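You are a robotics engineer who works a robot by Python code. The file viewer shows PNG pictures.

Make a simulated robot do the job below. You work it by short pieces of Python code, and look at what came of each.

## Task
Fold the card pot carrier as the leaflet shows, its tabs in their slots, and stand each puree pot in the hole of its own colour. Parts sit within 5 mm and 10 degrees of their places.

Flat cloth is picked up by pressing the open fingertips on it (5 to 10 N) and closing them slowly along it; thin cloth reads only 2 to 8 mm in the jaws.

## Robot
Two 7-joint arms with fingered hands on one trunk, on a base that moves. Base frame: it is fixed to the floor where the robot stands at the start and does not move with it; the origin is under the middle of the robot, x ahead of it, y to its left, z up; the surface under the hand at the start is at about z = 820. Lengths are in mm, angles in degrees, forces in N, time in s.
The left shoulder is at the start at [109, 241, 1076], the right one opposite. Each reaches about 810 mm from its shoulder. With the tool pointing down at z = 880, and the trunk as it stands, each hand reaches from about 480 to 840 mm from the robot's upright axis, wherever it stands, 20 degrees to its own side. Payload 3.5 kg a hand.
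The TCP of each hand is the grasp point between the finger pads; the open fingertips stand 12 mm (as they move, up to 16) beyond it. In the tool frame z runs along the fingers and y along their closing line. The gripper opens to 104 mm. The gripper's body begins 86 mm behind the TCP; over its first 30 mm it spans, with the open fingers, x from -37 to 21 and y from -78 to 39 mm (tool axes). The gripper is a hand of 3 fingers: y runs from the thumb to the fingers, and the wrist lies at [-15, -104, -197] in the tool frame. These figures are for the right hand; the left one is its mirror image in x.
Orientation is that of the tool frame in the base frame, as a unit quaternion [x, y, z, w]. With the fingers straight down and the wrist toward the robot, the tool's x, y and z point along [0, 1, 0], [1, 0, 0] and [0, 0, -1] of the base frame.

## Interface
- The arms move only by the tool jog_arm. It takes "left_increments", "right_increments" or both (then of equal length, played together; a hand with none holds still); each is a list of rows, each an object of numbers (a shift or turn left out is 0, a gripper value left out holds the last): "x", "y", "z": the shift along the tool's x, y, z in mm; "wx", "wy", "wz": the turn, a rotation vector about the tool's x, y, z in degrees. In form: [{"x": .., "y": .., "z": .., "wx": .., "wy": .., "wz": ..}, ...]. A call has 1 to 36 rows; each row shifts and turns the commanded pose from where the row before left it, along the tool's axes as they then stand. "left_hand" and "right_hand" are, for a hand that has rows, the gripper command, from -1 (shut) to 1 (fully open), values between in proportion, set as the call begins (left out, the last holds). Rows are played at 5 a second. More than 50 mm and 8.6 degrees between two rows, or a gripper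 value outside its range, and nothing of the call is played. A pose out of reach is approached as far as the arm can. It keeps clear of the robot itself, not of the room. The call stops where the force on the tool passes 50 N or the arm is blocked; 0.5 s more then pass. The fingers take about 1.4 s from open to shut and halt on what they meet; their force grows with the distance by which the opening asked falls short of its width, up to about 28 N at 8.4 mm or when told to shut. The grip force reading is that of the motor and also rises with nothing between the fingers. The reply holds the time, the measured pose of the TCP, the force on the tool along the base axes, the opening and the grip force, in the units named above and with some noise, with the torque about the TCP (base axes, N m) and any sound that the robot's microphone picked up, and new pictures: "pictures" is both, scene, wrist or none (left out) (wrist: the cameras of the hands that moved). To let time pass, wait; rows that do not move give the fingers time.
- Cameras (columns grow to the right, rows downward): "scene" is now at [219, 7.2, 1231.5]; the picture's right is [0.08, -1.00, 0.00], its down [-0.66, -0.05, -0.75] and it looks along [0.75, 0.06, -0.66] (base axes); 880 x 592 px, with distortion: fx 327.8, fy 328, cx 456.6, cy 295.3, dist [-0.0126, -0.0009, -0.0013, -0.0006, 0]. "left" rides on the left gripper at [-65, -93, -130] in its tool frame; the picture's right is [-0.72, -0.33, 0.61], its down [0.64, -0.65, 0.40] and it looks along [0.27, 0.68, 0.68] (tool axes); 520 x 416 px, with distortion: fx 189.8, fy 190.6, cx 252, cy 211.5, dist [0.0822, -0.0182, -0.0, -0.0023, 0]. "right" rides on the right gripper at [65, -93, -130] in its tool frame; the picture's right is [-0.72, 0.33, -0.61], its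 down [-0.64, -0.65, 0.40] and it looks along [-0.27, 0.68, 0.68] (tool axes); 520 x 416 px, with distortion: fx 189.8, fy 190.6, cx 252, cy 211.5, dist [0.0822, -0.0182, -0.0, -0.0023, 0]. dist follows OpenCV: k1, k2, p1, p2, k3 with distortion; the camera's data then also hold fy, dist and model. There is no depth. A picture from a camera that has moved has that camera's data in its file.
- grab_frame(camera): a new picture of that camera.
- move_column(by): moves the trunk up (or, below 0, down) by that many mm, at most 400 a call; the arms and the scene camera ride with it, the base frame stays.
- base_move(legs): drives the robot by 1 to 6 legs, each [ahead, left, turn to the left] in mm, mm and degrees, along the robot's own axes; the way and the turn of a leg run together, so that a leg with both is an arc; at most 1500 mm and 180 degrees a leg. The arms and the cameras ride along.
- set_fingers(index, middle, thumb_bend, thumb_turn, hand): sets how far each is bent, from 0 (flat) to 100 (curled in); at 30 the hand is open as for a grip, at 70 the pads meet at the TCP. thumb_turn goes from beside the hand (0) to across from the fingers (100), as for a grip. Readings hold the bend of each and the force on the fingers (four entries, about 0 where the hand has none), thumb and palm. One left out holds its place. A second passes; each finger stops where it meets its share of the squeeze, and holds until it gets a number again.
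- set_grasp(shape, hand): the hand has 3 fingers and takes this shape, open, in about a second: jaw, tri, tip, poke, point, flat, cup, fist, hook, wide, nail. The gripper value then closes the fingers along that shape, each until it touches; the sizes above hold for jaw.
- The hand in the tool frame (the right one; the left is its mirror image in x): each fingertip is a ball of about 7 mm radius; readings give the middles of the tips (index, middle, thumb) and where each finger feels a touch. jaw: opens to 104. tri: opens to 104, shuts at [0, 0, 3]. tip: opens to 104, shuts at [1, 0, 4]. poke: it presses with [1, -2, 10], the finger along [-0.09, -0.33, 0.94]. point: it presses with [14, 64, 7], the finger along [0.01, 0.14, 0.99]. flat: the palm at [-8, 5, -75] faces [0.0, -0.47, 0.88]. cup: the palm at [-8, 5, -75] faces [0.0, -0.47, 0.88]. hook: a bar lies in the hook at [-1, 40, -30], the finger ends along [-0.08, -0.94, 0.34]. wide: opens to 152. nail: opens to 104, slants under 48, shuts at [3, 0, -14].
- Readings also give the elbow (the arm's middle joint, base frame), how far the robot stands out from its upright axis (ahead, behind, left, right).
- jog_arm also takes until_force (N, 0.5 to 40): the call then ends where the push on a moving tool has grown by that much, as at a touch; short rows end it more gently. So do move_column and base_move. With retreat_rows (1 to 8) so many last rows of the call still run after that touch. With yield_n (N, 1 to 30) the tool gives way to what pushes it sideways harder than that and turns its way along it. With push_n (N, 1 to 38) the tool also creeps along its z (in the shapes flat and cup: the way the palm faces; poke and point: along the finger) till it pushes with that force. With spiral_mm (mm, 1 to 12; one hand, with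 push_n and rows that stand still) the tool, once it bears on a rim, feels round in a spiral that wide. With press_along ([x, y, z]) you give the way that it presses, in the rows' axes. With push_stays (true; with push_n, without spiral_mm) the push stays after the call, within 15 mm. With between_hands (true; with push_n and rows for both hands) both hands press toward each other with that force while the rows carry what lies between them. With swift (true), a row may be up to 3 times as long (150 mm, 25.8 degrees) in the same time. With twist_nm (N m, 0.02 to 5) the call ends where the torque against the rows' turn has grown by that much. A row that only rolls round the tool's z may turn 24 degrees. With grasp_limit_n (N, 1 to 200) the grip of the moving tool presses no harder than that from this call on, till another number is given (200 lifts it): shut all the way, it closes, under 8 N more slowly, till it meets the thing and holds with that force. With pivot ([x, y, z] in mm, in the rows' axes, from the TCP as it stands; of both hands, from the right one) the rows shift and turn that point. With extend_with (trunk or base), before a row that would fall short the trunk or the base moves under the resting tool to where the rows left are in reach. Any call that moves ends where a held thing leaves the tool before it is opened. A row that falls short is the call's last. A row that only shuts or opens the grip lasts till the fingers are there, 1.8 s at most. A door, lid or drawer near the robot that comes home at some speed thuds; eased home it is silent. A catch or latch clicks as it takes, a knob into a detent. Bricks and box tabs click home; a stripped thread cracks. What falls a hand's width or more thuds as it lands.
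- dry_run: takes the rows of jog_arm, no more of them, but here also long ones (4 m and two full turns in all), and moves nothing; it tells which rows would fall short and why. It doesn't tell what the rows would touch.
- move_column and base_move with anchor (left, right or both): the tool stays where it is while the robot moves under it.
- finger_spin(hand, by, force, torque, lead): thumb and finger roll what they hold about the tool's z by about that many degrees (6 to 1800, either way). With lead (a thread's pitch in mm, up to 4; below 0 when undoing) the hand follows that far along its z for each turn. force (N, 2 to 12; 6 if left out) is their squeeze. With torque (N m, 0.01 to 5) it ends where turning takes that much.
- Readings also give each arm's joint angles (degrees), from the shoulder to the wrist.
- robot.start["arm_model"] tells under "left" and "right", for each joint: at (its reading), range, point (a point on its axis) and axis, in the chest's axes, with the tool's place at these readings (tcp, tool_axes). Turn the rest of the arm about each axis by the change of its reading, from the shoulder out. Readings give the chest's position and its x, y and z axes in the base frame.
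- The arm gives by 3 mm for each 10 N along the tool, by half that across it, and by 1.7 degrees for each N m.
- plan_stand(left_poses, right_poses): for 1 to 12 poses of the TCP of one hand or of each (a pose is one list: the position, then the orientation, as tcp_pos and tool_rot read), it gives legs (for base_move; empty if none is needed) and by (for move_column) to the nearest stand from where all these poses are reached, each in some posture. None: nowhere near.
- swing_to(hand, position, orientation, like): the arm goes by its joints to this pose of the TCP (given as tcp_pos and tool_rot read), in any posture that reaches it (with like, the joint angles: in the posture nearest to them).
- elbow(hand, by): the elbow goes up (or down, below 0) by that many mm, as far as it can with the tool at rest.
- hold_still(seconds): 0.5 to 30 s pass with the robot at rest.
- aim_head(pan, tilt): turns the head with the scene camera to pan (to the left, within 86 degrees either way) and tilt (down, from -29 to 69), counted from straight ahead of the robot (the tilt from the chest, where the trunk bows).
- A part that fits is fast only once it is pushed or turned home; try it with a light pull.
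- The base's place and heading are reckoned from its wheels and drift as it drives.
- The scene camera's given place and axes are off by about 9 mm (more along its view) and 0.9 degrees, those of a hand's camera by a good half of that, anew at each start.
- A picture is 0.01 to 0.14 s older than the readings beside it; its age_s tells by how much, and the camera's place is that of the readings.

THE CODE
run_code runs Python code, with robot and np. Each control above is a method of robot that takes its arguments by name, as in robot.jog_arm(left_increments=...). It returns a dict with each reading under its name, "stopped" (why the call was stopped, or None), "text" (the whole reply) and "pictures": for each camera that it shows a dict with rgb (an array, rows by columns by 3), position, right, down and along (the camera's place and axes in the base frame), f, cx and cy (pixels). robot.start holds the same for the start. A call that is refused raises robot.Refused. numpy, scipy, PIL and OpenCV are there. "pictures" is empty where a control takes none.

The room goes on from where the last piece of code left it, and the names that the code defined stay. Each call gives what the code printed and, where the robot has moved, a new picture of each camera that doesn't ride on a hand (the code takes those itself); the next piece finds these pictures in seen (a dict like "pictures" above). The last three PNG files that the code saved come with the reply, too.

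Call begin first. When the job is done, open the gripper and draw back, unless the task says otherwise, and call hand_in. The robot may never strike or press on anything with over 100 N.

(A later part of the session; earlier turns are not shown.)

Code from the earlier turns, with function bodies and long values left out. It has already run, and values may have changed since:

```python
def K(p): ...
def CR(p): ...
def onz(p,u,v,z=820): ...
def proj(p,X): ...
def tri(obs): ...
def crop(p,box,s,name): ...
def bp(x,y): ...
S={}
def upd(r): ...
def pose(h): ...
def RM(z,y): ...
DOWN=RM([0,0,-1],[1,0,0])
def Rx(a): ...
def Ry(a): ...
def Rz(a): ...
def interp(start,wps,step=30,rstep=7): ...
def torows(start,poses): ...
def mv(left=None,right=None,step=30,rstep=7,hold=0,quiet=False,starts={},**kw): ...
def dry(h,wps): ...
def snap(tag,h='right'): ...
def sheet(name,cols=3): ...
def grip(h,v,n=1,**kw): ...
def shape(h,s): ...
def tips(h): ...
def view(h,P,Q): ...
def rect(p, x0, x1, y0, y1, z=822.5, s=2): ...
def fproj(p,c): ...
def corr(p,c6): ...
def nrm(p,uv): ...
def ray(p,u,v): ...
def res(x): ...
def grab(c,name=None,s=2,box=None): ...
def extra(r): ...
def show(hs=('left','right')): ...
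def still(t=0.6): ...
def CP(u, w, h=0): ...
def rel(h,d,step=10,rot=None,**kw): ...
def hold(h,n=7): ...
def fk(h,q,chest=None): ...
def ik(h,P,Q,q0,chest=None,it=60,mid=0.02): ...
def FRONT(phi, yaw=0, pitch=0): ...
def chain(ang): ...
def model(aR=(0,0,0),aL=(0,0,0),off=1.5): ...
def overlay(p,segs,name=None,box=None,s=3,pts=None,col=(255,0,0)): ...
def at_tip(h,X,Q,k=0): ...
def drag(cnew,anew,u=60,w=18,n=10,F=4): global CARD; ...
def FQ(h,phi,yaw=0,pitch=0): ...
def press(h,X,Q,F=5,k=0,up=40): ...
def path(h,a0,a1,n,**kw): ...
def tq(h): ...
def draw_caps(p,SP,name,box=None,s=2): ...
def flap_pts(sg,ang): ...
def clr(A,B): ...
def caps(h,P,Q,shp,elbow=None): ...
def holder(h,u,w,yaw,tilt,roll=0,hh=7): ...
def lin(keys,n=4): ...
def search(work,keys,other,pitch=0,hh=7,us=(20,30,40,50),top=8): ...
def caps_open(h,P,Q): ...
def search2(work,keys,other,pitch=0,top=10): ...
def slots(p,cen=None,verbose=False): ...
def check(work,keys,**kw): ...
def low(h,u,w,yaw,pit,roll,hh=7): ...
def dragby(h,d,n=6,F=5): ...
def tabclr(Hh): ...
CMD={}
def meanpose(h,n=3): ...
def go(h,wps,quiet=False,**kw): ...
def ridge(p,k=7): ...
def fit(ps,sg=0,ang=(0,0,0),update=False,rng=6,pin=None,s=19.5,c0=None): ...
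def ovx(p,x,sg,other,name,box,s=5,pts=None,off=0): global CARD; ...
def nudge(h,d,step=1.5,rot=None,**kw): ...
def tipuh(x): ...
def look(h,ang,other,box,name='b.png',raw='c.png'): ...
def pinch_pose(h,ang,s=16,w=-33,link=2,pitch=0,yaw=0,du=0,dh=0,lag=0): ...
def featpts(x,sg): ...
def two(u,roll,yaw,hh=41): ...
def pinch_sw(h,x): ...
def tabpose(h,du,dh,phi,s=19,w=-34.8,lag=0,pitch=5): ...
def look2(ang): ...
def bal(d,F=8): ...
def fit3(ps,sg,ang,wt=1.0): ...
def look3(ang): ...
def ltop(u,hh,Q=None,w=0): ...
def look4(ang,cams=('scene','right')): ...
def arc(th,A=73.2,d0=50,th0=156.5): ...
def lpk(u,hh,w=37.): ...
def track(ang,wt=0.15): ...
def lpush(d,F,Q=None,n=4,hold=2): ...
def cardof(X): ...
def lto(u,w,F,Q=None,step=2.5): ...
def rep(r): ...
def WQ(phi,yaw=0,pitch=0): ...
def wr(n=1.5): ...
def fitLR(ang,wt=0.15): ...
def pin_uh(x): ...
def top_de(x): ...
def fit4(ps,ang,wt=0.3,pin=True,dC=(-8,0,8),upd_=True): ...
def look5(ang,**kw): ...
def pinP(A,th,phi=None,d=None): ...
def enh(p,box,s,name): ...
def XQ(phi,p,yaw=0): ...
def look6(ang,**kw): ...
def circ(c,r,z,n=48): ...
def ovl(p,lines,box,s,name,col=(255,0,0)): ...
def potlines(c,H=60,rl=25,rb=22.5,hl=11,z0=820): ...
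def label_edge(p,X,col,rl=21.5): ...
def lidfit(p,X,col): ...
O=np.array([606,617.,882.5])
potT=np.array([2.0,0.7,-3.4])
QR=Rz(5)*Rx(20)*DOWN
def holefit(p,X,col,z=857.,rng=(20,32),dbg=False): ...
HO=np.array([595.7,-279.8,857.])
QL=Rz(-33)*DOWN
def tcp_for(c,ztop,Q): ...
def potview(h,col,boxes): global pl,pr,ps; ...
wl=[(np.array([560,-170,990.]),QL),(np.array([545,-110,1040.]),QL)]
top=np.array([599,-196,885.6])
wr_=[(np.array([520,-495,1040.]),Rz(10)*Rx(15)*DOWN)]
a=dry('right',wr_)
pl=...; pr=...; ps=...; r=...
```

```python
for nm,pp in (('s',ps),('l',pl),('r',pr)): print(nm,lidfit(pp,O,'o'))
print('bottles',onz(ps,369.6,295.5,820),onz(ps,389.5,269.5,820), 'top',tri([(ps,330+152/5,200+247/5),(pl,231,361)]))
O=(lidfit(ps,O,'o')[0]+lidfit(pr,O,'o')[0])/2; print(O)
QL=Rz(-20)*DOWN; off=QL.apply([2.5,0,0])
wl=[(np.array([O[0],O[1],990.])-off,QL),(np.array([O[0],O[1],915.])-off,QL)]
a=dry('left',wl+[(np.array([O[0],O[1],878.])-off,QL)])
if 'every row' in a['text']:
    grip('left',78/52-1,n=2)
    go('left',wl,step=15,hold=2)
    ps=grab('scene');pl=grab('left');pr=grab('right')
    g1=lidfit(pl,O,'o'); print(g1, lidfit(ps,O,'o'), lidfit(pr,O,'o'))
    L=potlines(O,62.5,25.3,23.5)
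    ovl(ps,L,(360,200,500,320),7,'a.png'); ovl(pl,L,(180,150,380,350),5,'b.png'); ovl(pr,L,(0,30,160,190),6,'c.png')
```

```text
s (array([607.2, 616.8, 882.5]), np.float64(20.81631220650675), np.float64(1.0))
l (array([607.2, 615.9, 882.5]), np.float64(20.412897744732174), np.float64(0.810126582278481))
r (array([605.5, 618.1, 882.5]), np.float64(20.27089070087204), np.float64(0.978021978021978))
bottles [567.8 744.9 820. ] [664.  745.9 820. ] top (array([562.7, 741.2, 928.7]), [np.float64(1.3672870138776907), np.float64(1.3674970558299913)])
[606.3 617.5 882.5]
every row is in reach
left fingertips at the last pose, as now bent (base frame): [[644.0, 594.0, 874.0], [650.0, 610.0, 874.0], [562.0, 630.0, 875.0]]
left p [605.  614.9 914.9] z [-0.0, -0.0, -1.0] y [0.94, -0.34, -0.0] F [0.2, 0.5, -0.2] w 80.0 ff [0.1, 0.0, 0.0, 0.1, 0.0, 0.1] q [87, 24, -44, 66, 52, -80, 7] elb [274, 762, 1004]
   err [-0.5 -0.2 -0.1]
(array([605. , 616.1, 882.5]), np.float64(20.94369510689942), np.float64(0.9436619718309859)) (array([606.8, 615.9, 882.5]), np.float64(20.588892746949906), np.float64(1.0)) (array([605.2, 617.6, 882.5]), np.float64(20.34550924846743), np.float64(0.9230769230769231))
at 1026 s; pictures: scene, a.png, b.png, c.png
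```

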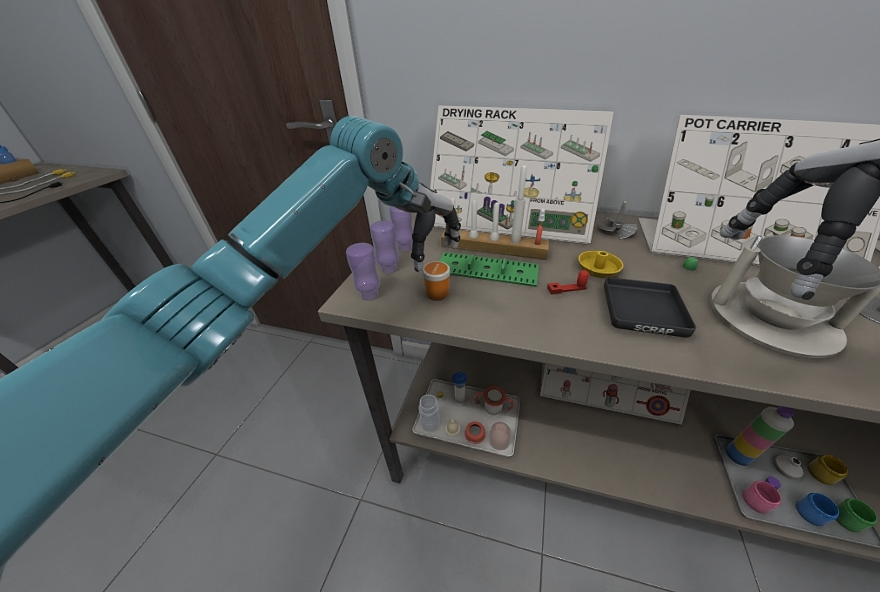

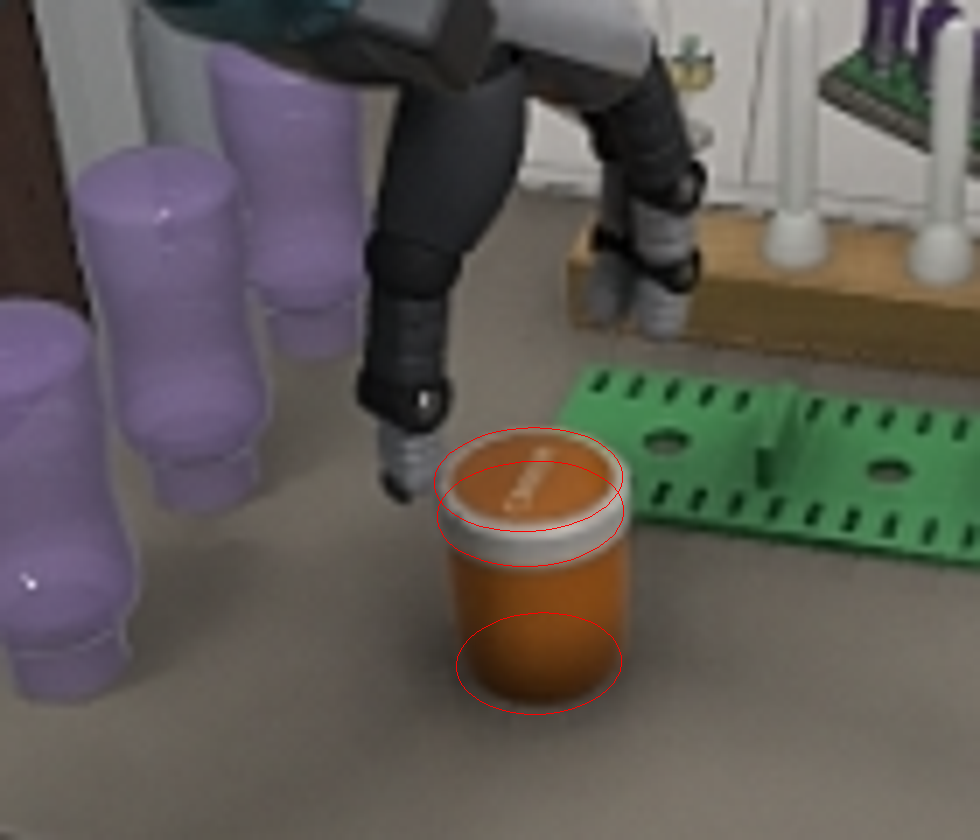

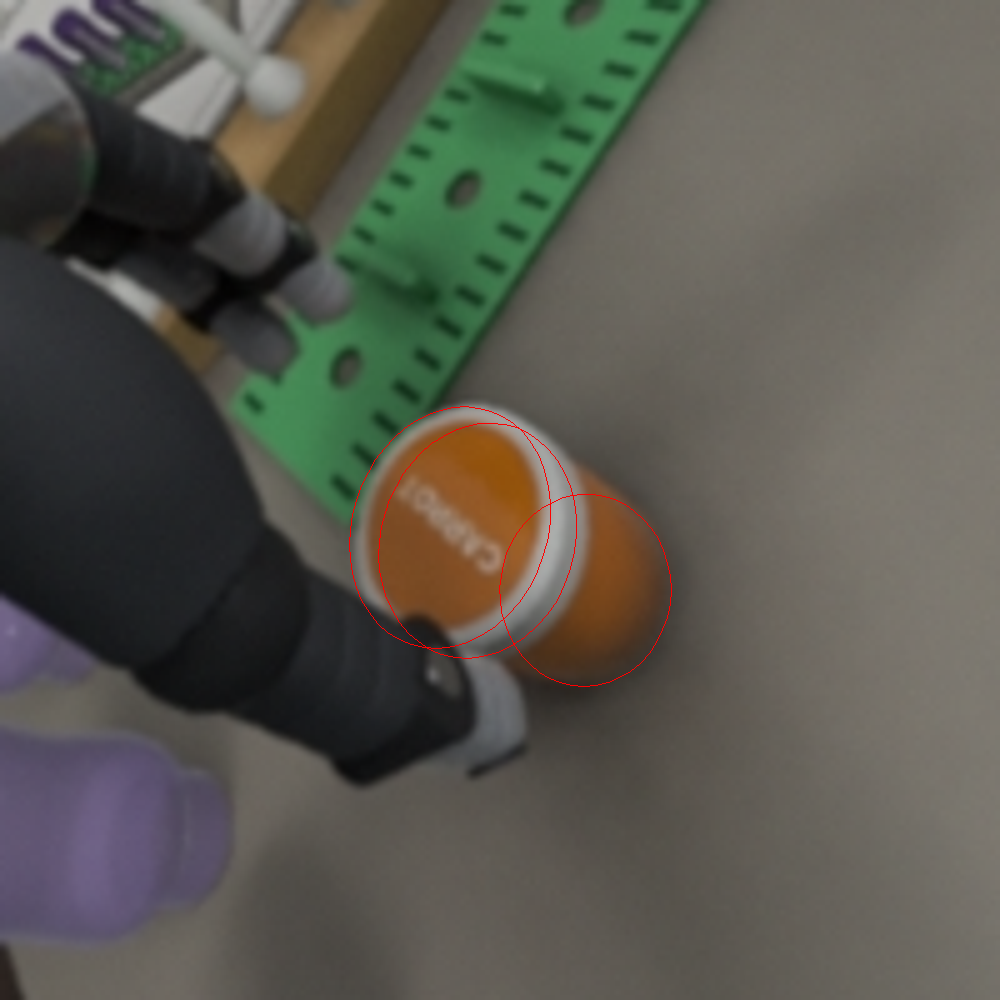

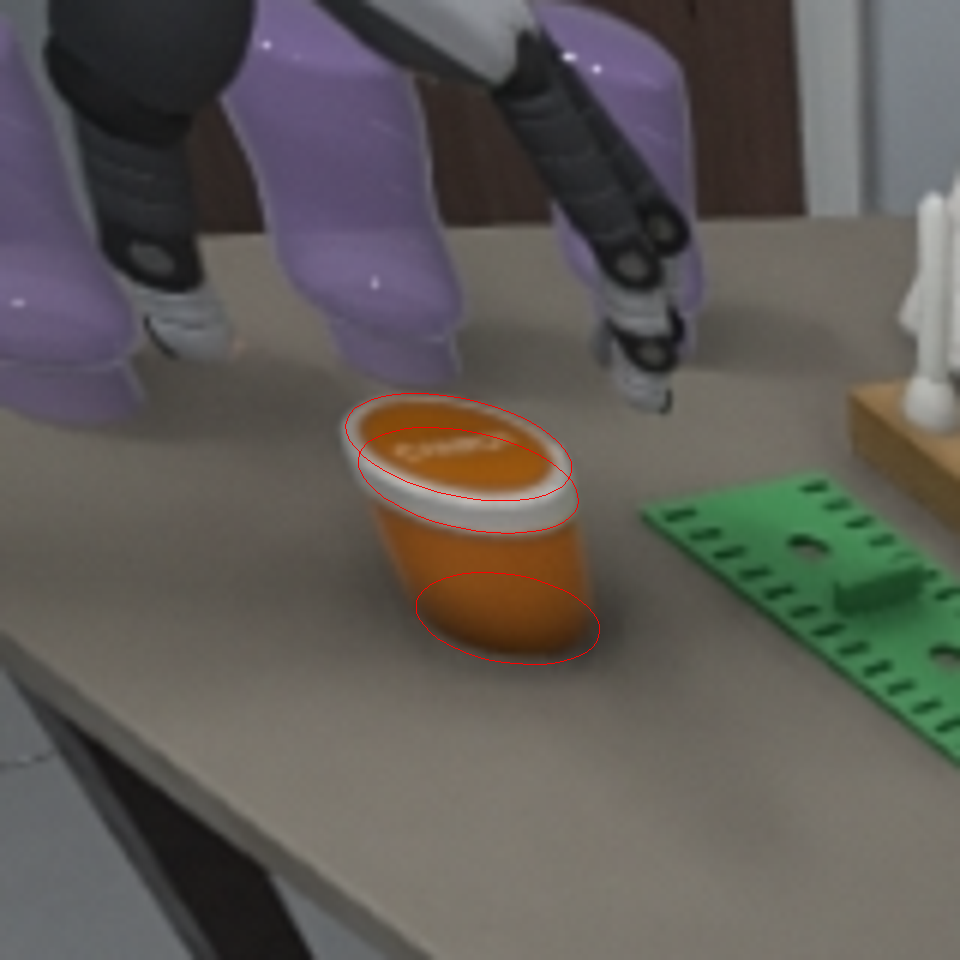

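```python
O=np.array([605.6,616.3,882.5])
r=go('left',[(np.array([O[0],O[1],879.0])-off,QL)],step=5,until_force=3,hold=2)
ps=grab('scene'); ok=False
try:
    g=lidfit(ps,O,'o'); print(g); ok=(np.linalg.norm(g[0]-O)<4 and g[2]>0.6 and 19<g[1]<22.5 and not r['stopped'])
except Exception as e: print('fit failed',e)
if ok:
    grip('left',58/52-1,n=2)
    grip('left',-1,n=5,grasp_limit_n=12)
    r=still(0.8); show('left')
    ps=grab('scene');pl=grab('left')
    gA=lidfit(pl,O,'o'),lidfit(ps,O,'o'); print(gA)
    pA,qA=meanpose('left'); print('pot in tool',qA.inv().apply(gA[0][0]-pA),qA.inv().apply(gA[1][0]-pA))
    if 40<S['left_width']<56:
        nudge('left',[0,0,10],step=2.5,hold=2); still(0.8)
ps=grab('scene');pl=grab('left');pr=grab('right')
p,q=pose('left'); Gn=p+q.apply(potT)
L=potlines(Gn,62.5,25.3,23.5,z0=Gn[2]-62.5)
ovl(ps,L,(360,200,500,320),7,'a.png'); ovl(pl,L,(180,150,380,350),5,'b.png'); ovl(pr,L,(0,30,160,190),6,'c.png')
```

```text
left p [604.9 612.  879. ] z [-0.0, -0.0, -1.0] y [0.94, -0.34, -0.0] F [-1.1, 0.8, 0.4] w 80.0 ff [0.0, 0.0, 0.0, 0.0, 0.0, 0.0] q [83, 24, -44, 67, 50, -76, 7] elb [270, 762, 985]
   err [ 0.2 -2.   0. ]
(array([606.9, 615.5, 882.5]), np.float64(20.198414646719336), np.float64(0.8181818181818182))
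meanF L [0.32, 0.15, 0.31] R [0.11, 0.05, -0.08] touch [[-5.5, 24.2, 4.3], [9.4, 25.2, 3.4], [-0.1, -24.8, 3.2]] None
left p [604.9 612.1 878.7] z [-0.0, -0.0, -1.0] y [0.94, -0.34, -0.0] F [0.3, -0.2, 0.4] w 44.0 ff [7.4, 5.0, 0.0, 0.1, 11.9, 0.0] q [83, 24, -44, 67, 50, -76, 7] elb [268, 763, 985]
((array([605.5, 615.5, 882.5]), np.float64(20.448686835680885), np.float64(0.7089552238805971)), (array([606.9, 615.5, 882.5]), np.float64(20.032841697287953), np.float64(0.6721311475409836)))
pot in tool [ 3.3 -0.6 -3.8] [ 3.8  0.7 -3.8]
left p [604.6 613.2 887.9] z [-0.0, -0.0, -1.0] y [0.94, -0.34, -0.0] F [-0.4, -0.3, -1.1] w 44.0 ff [7.4, 4.9, 0.1, 0.1, 11.7, 0.0] q [84, 24, -44, 67, 51, -77, 7] elb [271, 765, 988]
   err [-0.1 -0.8 -1.1]
meanF L [0.31, -0.31, -0.95] R [0.17, -0.04, -0.06] touch [[-5.8, 24.2, 4.0], [10.6, 24.7, 4.4], [0.2, -25.8, 3.8]] None
at 1036 s; pictures: scene, a.png, b.png, c.png
```

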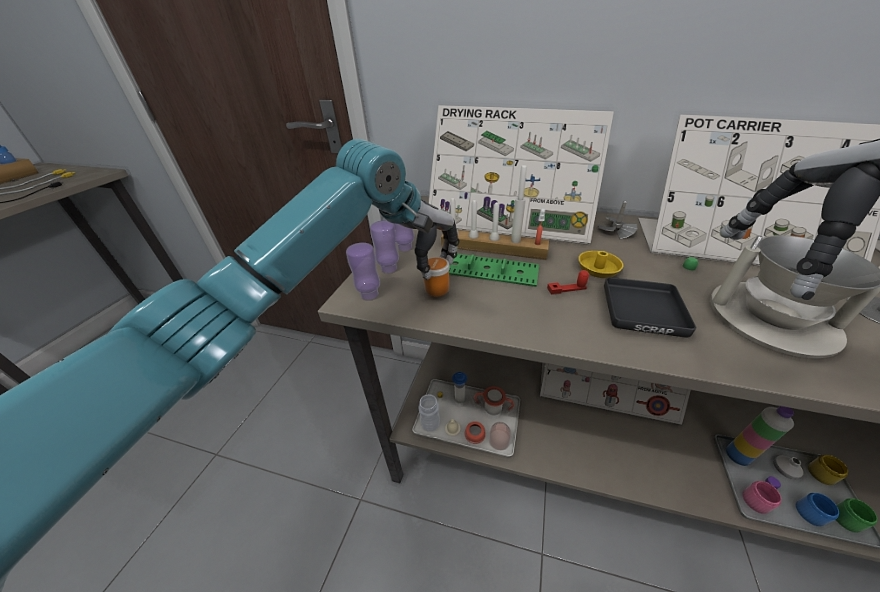

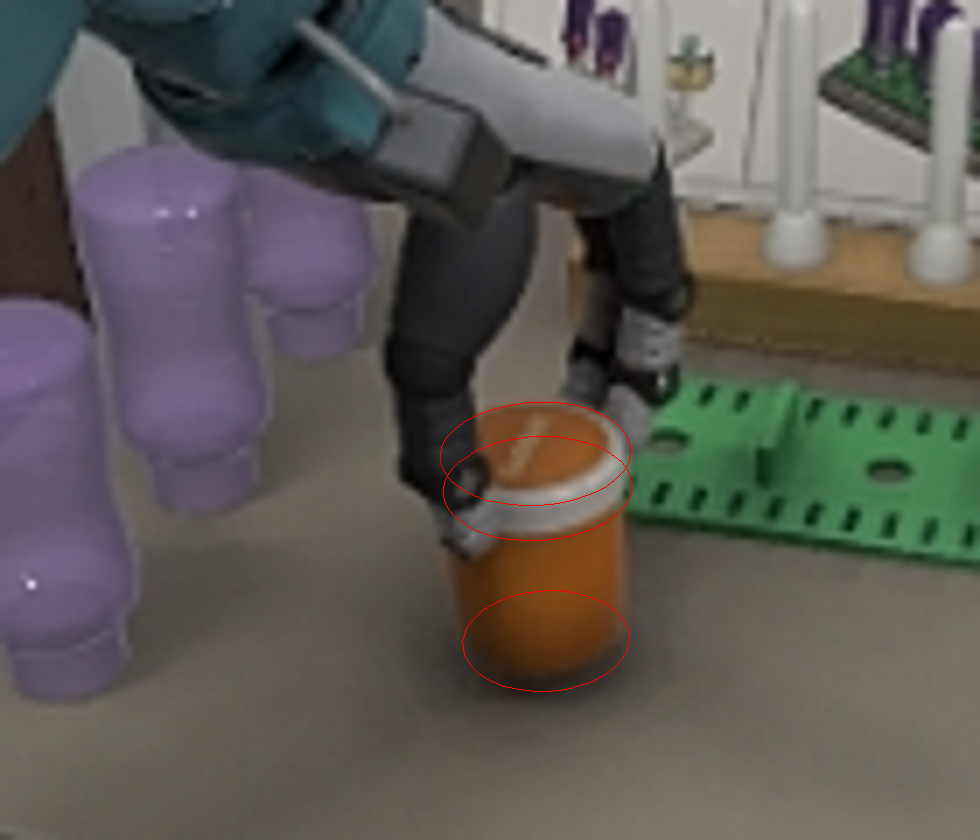

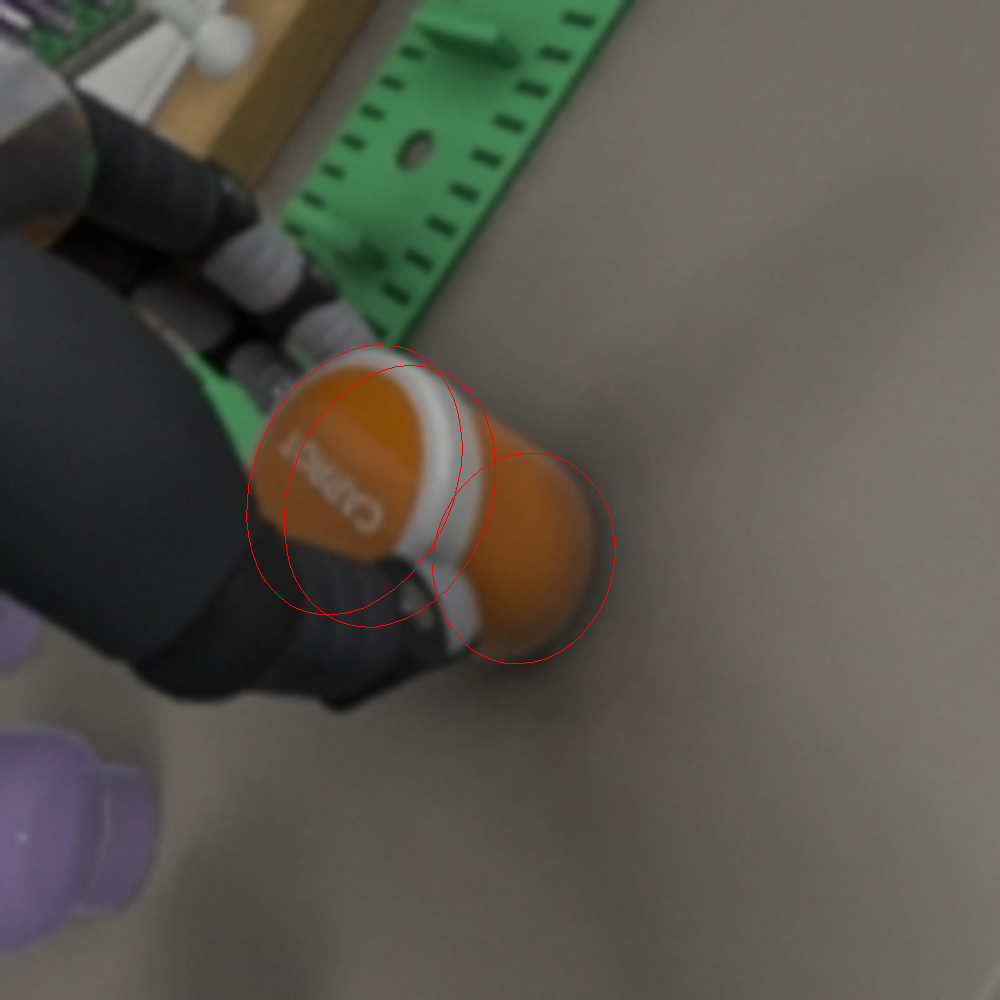

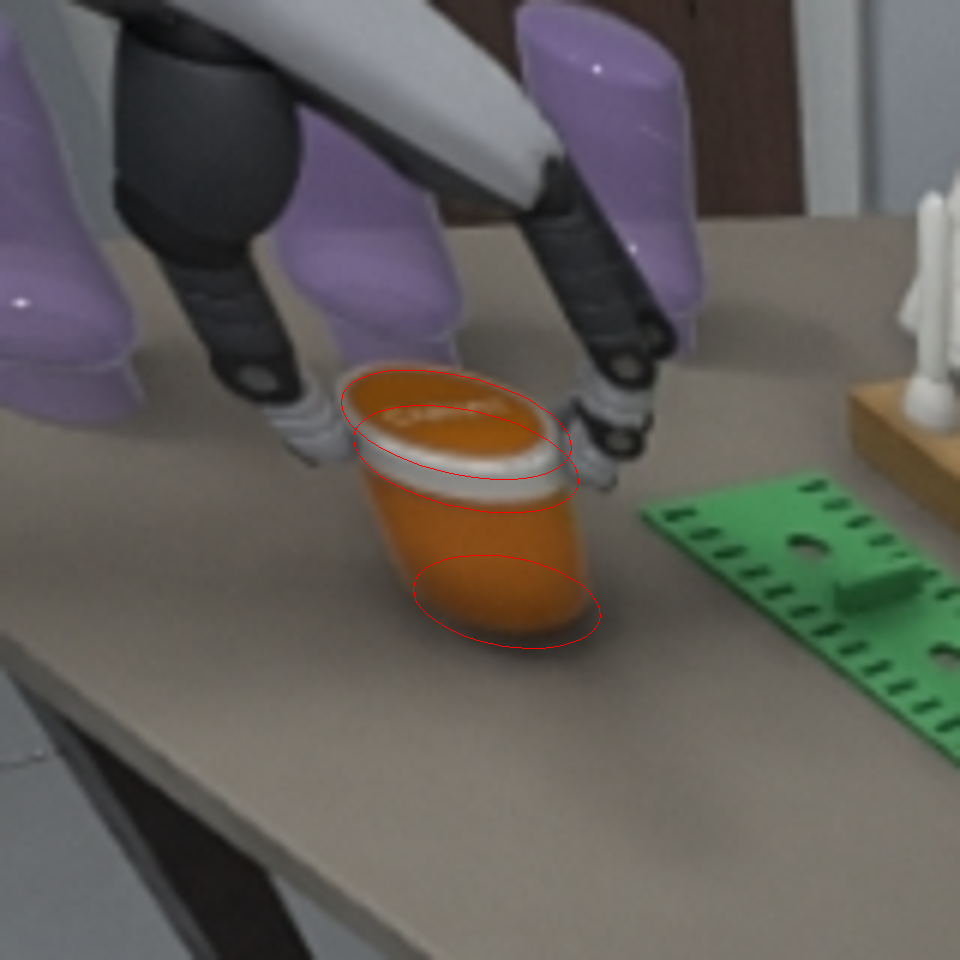

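```python
potT=np.array([3.2,-0.3,-3.6])
p,q=CMD['left']
Q2=Rz(-30)*DOWN
wl=[(np.array([p[0],p[1],960.]),QL),(np.array([540,560,1030.]),Q2)]
a=dry('left',wl)
if 'every row' in a['text']:
    go('left',wl,step=14,hold=2)
    still(0.6)
    r=upd(robot.aim_head(pan=0,tilt=38))
    r=upd(robot.base_move(legs=[[0,-650,0]])); extra(r); CMD.clear()
    print(r['stopped'],S['robot x, y, heading']); show()
    if not r['stopped']:
        bx,by,bh=S['robot x, y, heading']
        r=upd(robot.base_move(legs=[[-84-bx,-285-by,-bh]])); extra(r)
        print(r['stopped'],S['robot x, y, heading']); show(); still(0.6)
```

```text
every row is in reach
left fingertips at the last pose, as now bent (base frame): [[560.0, 540.0, 1027.0], [571.0, 554.0, 1027.0], [513.0, 574.0, 1028.0]]
left p [ 538.2  560.4 1030.6] z [-0.0, -0.0, -1.0] y [0.87, -0.5, -0.0] F [-0.8, -0.1, -0.3] w 44.0 ff [7.0, 4.8, 0.1, 0.0, 12.2, 0.1] q [97, 22, -41, 78, 60, -96, 11] elb [286, 755, 1050]
   err [-1.8  0.4  0.6]
meanF L [0.08, -0.25, -0.93] R [0.12, -0.22, 0.43] touch [[-4.4, 24.5, 4.1], [11.4, 23.6, 4.2], [-0.2, -25.0, 2.6]] None
None [-112.0, -239.0, -0.1]
left p [ 542.  -100.9 1030.3] z [-0.0, -0.0, -1.0] y [0.86, -0.51, -0.0] F [-0.9, -0.6, -0.7] w 42.1 ff [6.7, 4.6, 0.0, 0.0, 11.4, 0.1] q [97, 22, -41, 78, 60, -96, 11] elb [289, 94, 1050]
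right p [ 494.5 -453.5 1038.3] z [-0.04, 0.26, -0.97] y [0.98, 0.17, 0.01] F [-0.2, 0.2, 0.2] w 100.7 ff [0.1, 0.0, 0.0, 0.0, 0.1, 0.0] q [88, 36, -29, 95, 64, -101, 34] elb [249, -646, 1018]
None [-80.6, -281.2, -0.1]
left p [ 569.9 -144.7 1029.6] z [-0.0, 0.0, -1.0] y [0.86, -0.5, -0.0] F [0.0, -0.2, -0.2] w 42.1 ff [7.1, 4.8, 0.1, 0.0, 11.9, 0.0] q [97, 22, -41, 78, 60, -96, 11] elb [317, 51, 1048]
right p [ 524.2 -496.8 1040.7] z [-0.04, 0.26, -0.97] y [0.98, 0.18, 0.01] F [-0.7, 0.4, -0.3] w 100.7 ff [0.1, 0.0, 0.1, 0.0, 0.0, 0.1] q [88, 36, -29, 95, 64, -101, 34] elb [278, -690, 1019]
meanF L [0.19, 0.53, -0.79] R [-0.43, 0.13, -0.17] touch [[-4.8, 22.8, 3.8], [11.2, 24.5, 3.5], [0.1, -26.2, 2.4]] None
at 1046 s; pictures: scene
```

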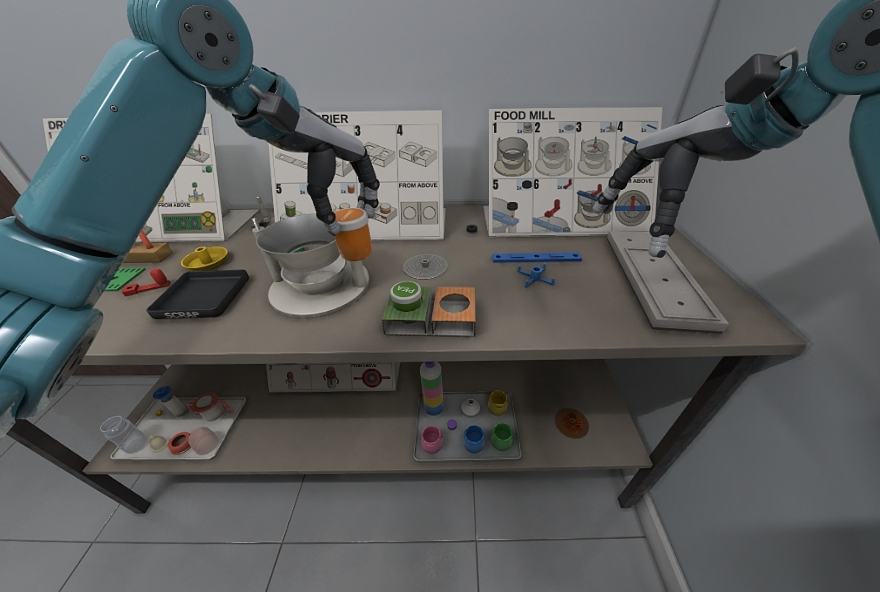

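```python
wr_=[(np.array([592,-430,930.]),QR)]
a=dry('right',wr_)
if 'every row' in a['text']: go('right',wr_,step=20,hold=2)
ps=grab('scene');pl=grab('left');pr=grab('right')
ho=onz(ps,455,302,857);print(ho)
hs=[]
for nm,p in (('s',ps),('l',pl),('r',pr)):
    h_=holefit(p,ho,'o'); hs.append(h_[0]); print(nm,h_,lidfit(p,ho+[3,83,28.6],'g') if nm!='l' else '')
HO=np.mean(hs,0); print(HO)
L=[circ(HO,26,857)]
ovl(ps,L,(370,270,490,350),8,'a.png'); ovl(pl,L,(250,140,400,290),6,'b.png'); ovl(pr,L,(10,110,210,280),5,'c.png')
```

```text
every row is in reach
right fingertips at the last pose, as now bent (base frame): [[644.0, -419.0, 928.0], [650.0, -434.0, 922.0], [531.0, -435.0, 928.0]]
right p [ 591.4 -431.3  929.8] z [-0.03, 0.34, -0.94] y [1.0, 0.09, -0.0] F [0.1, -0.1, -0.7] w 100.7 ff [0.1, 0.0, 0.1, 0.0, 0.0, 0.0] q [78, 26, -35, 85, 52, -84, 36] elb [288, -638, 963]
   err [-0.6 -1.3 -0.2]
[ 598.6 -286.3  857. ]
s (array([ 597. , -284.9,  857. ]), np.float64(26.2), 62) (array([ 599.7, -201.2,  885.6]), np.float64(21.28481113233691), np.float64(1.0))
l (array([ 597.6, -285.7,  857. ]), np.float64(25.9), 68) 
r (array([ 595.3, -285.2,  857. ]), np.float64(26.0), 70) (array([ 598.2, -202.1,  885.6]), np.float64(21.236983540525717), np.float64(1.0))
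[ 596.6 -285.3  857. ]
at 1050 s; pictures: scene, a.png, b.png, c.png
```

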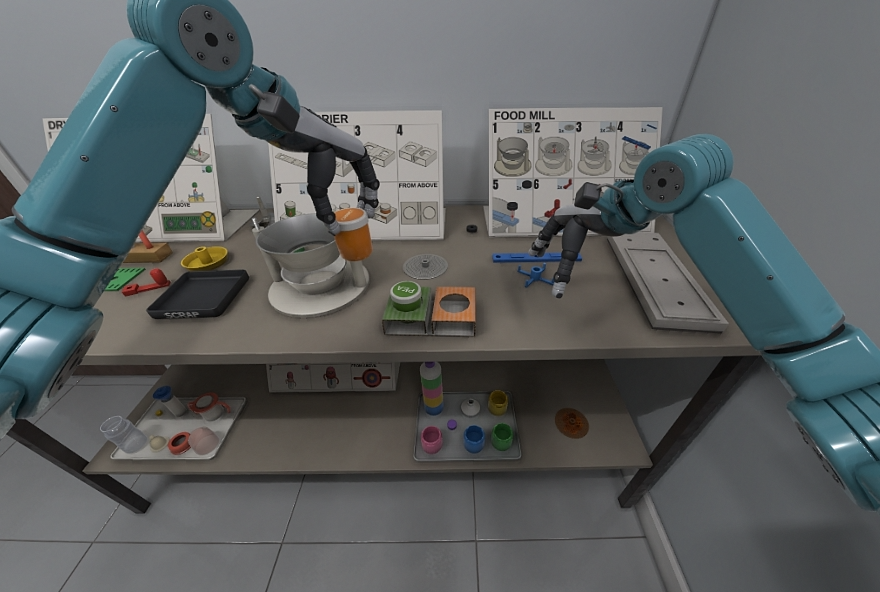

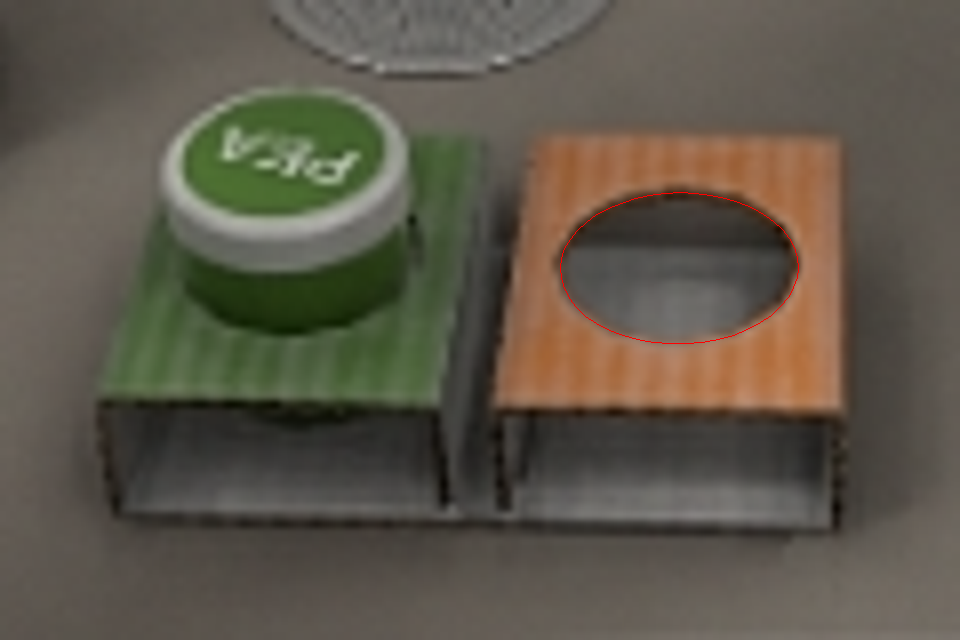

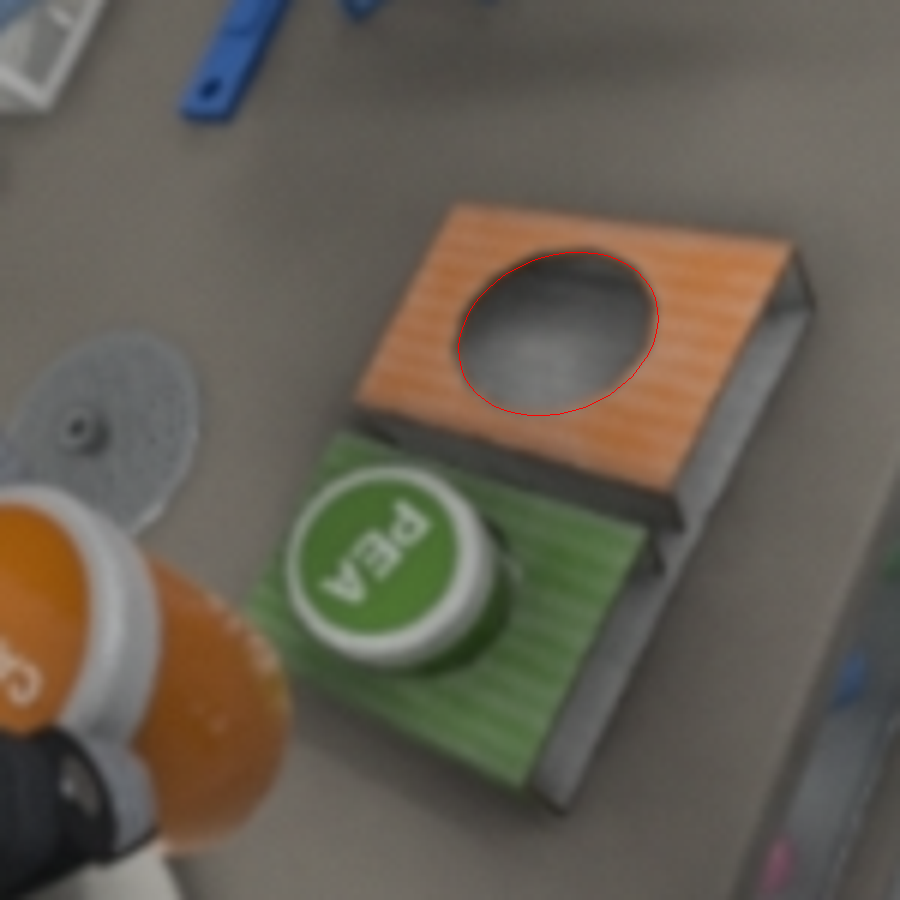

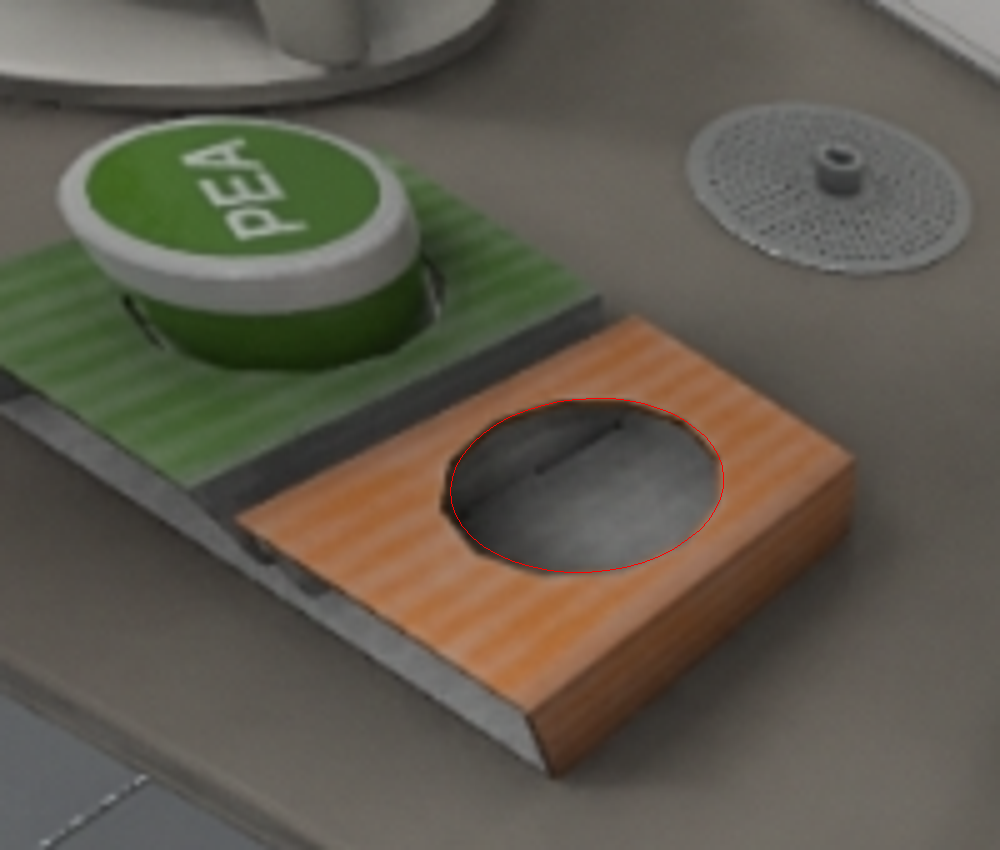

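```python
QL=Rz(-30)*DOWN
wl=[(np.array([592,-280,995.]),QL),(tcp_for(HO,931.5,QL),QL)]
a=dry('left',wl+[(tcp_for(HO,884,QL),QL)])
if 'every row' in a['text']:
    go('left',wl,step=12,hold=3)
    still(0.8)
    top=potview('left','o',[(400,240,510,350),(200,180,360,340),(40,100,220,280)])
```

```text
every row is in reach
left fingertips at the last pose, as now bent (base frame): [[617.0, -309.0, 877.0], [626.0, -294.0, 877.0], [569.0, -274.0, 878.0]]
left p [ 595.6 -289.8  927.9] z [-0.0, 0.0, -1.0] y [0.86, -0.5, -0.0] F [-0.2, 0.9, -0.8] w 42.1 ff [7.2, 4.8, 0.0, 0.1, 11.9, 0.0] q [91, 4, -51, 65, 47, -82, 17] elb [329, -49, 1012]
   err [ 0.3 -1.6  0. ]
meanF L [-0.11, 0.08, -1.12] R [-0.22, 0.1, 0.36] touch [[-4.8, 22.9, 3.3], [11.0, 23.5, 3.3], [0.8, -26.4, 3.1]] None
top (kin) [ 596.9 -287.   931.7]
s (array([ 599.4, -286.5,  931.7]), np.float64(20.290082655505252), np.float64(0.6301369863013698))
l (array([ 599.1, -286.2,  931.7]), np.float64(20.709532525805344), np.float64(0.7142857142857143))
r (array([ 597.3, -285.7,  931.7]), np.float64(20.871407988822), np.float64(1.0))
at 1058 s; pictures: scene, a.png, b.png, c.png
```

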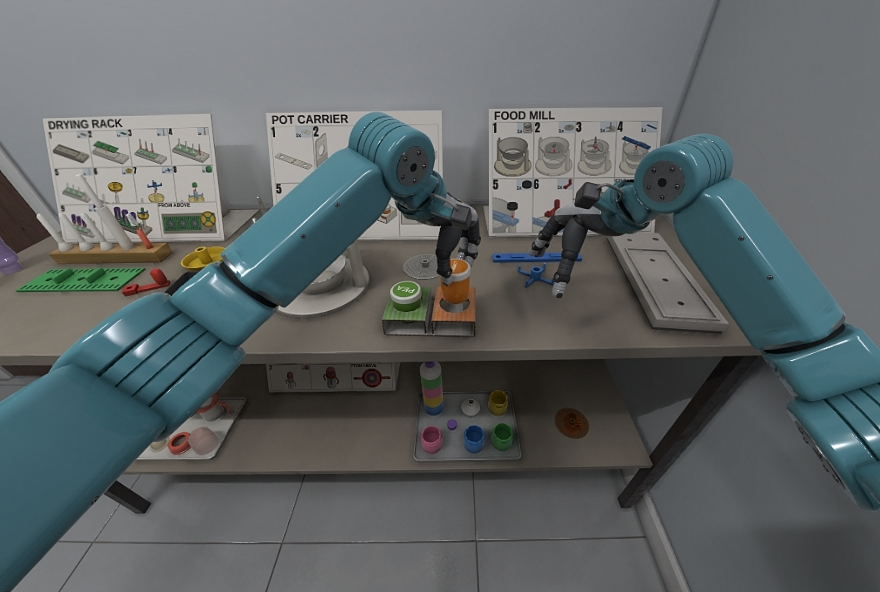

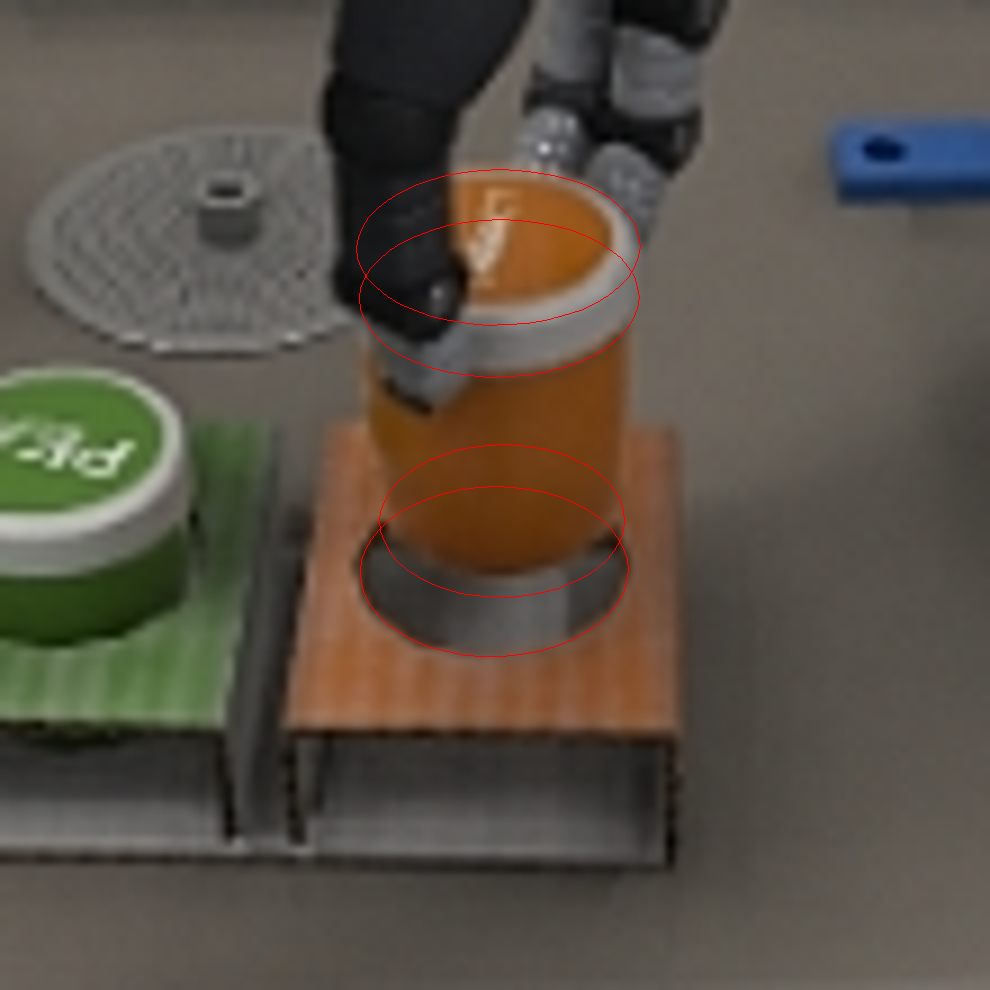

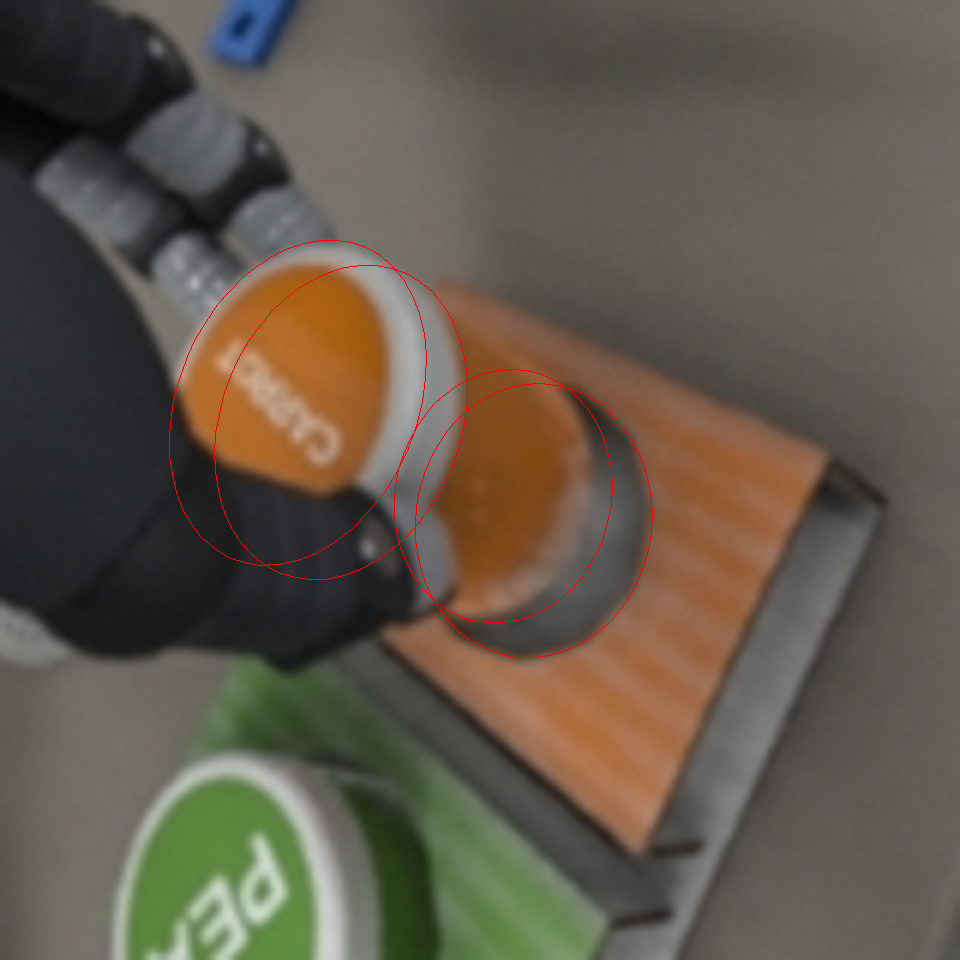

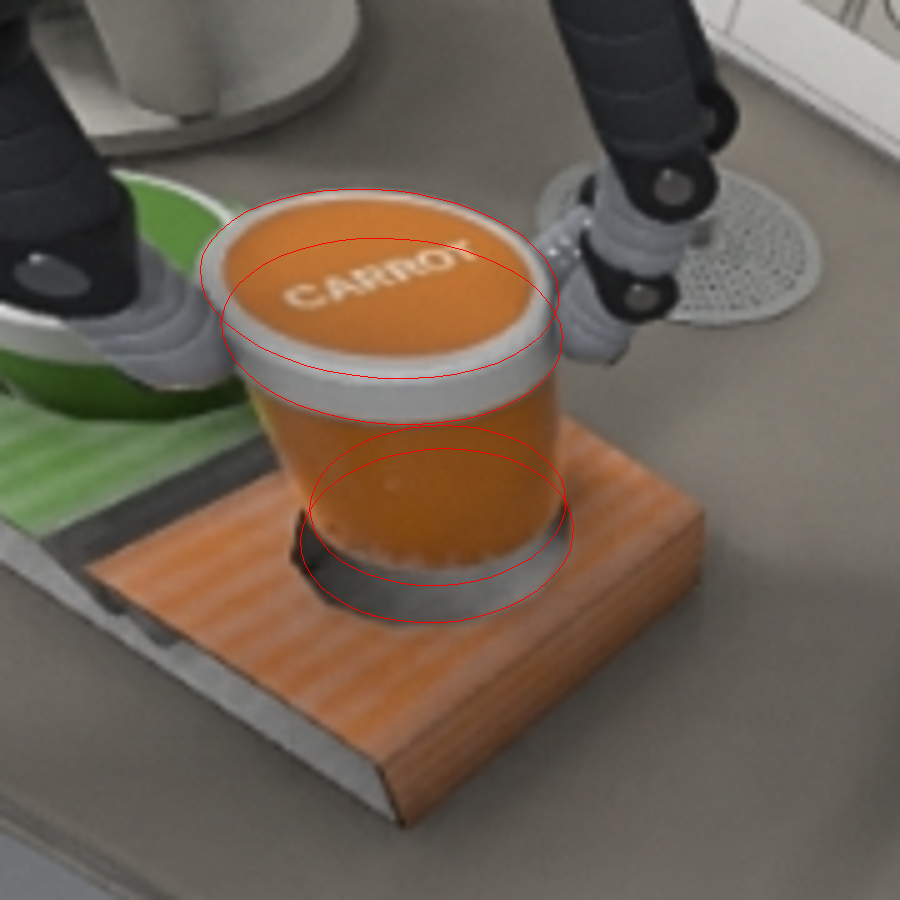

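```python
nudge('left',[-1.8,0.6,-5],step=2.5,hold=1,quiet=True); print(pose('left')[0])
r=nudge('left',[0,0,-20],step=2,until_force=1.5,hold=2)
print(r['stopped'],r.get('left_mean force'))
still(0.6)
top=potview('left','o',[(400,240,510,350),(200,180,360,340),(40,100,220,280)])
```

```text
[ 593.2 -288.   922.9]
left p [ 595.1 -287.5  902.8] z [-0.0, 0.0, -1.0] y [0.86, -0.5, -0.0] F [0.3, 0.5, -1.2] w 42.1 ff [7.2, 4.8, 0.0, 0.1, 11.8, 0.0] q [88, 4, -51, 67, 46, -80, 17] elb [324, -43, 997]
   err [ 1.6  0.1 -0.1]
None [0.02, 0.4, -1.25]
meanF L [-0.31, -0.33, -1.03] R [0.15, 0.17, -0.09] touch [[-4.8, 22.5, 4.4], [10.5, 24.4, 4.1], [1.1, -25.6, 2.9]] None
top (kin) [ 596.5 -284.7  906.6]
s (array([ 598.3, -285.3,  906.6]), np.float64(20.235017891105354), np.float64(0.6133333333333333))
l (array([ 597.7, -284.8,  906.6]), np.float64(20.626774859185442), np.float64(0.7164179104477612))
r (array([ 596.1, -284.6,  906.6]), np.float64(20.852242769834138), np.float64(1.0))
at 1064 s; pictures: scene, a.png, b.png, c.png
```

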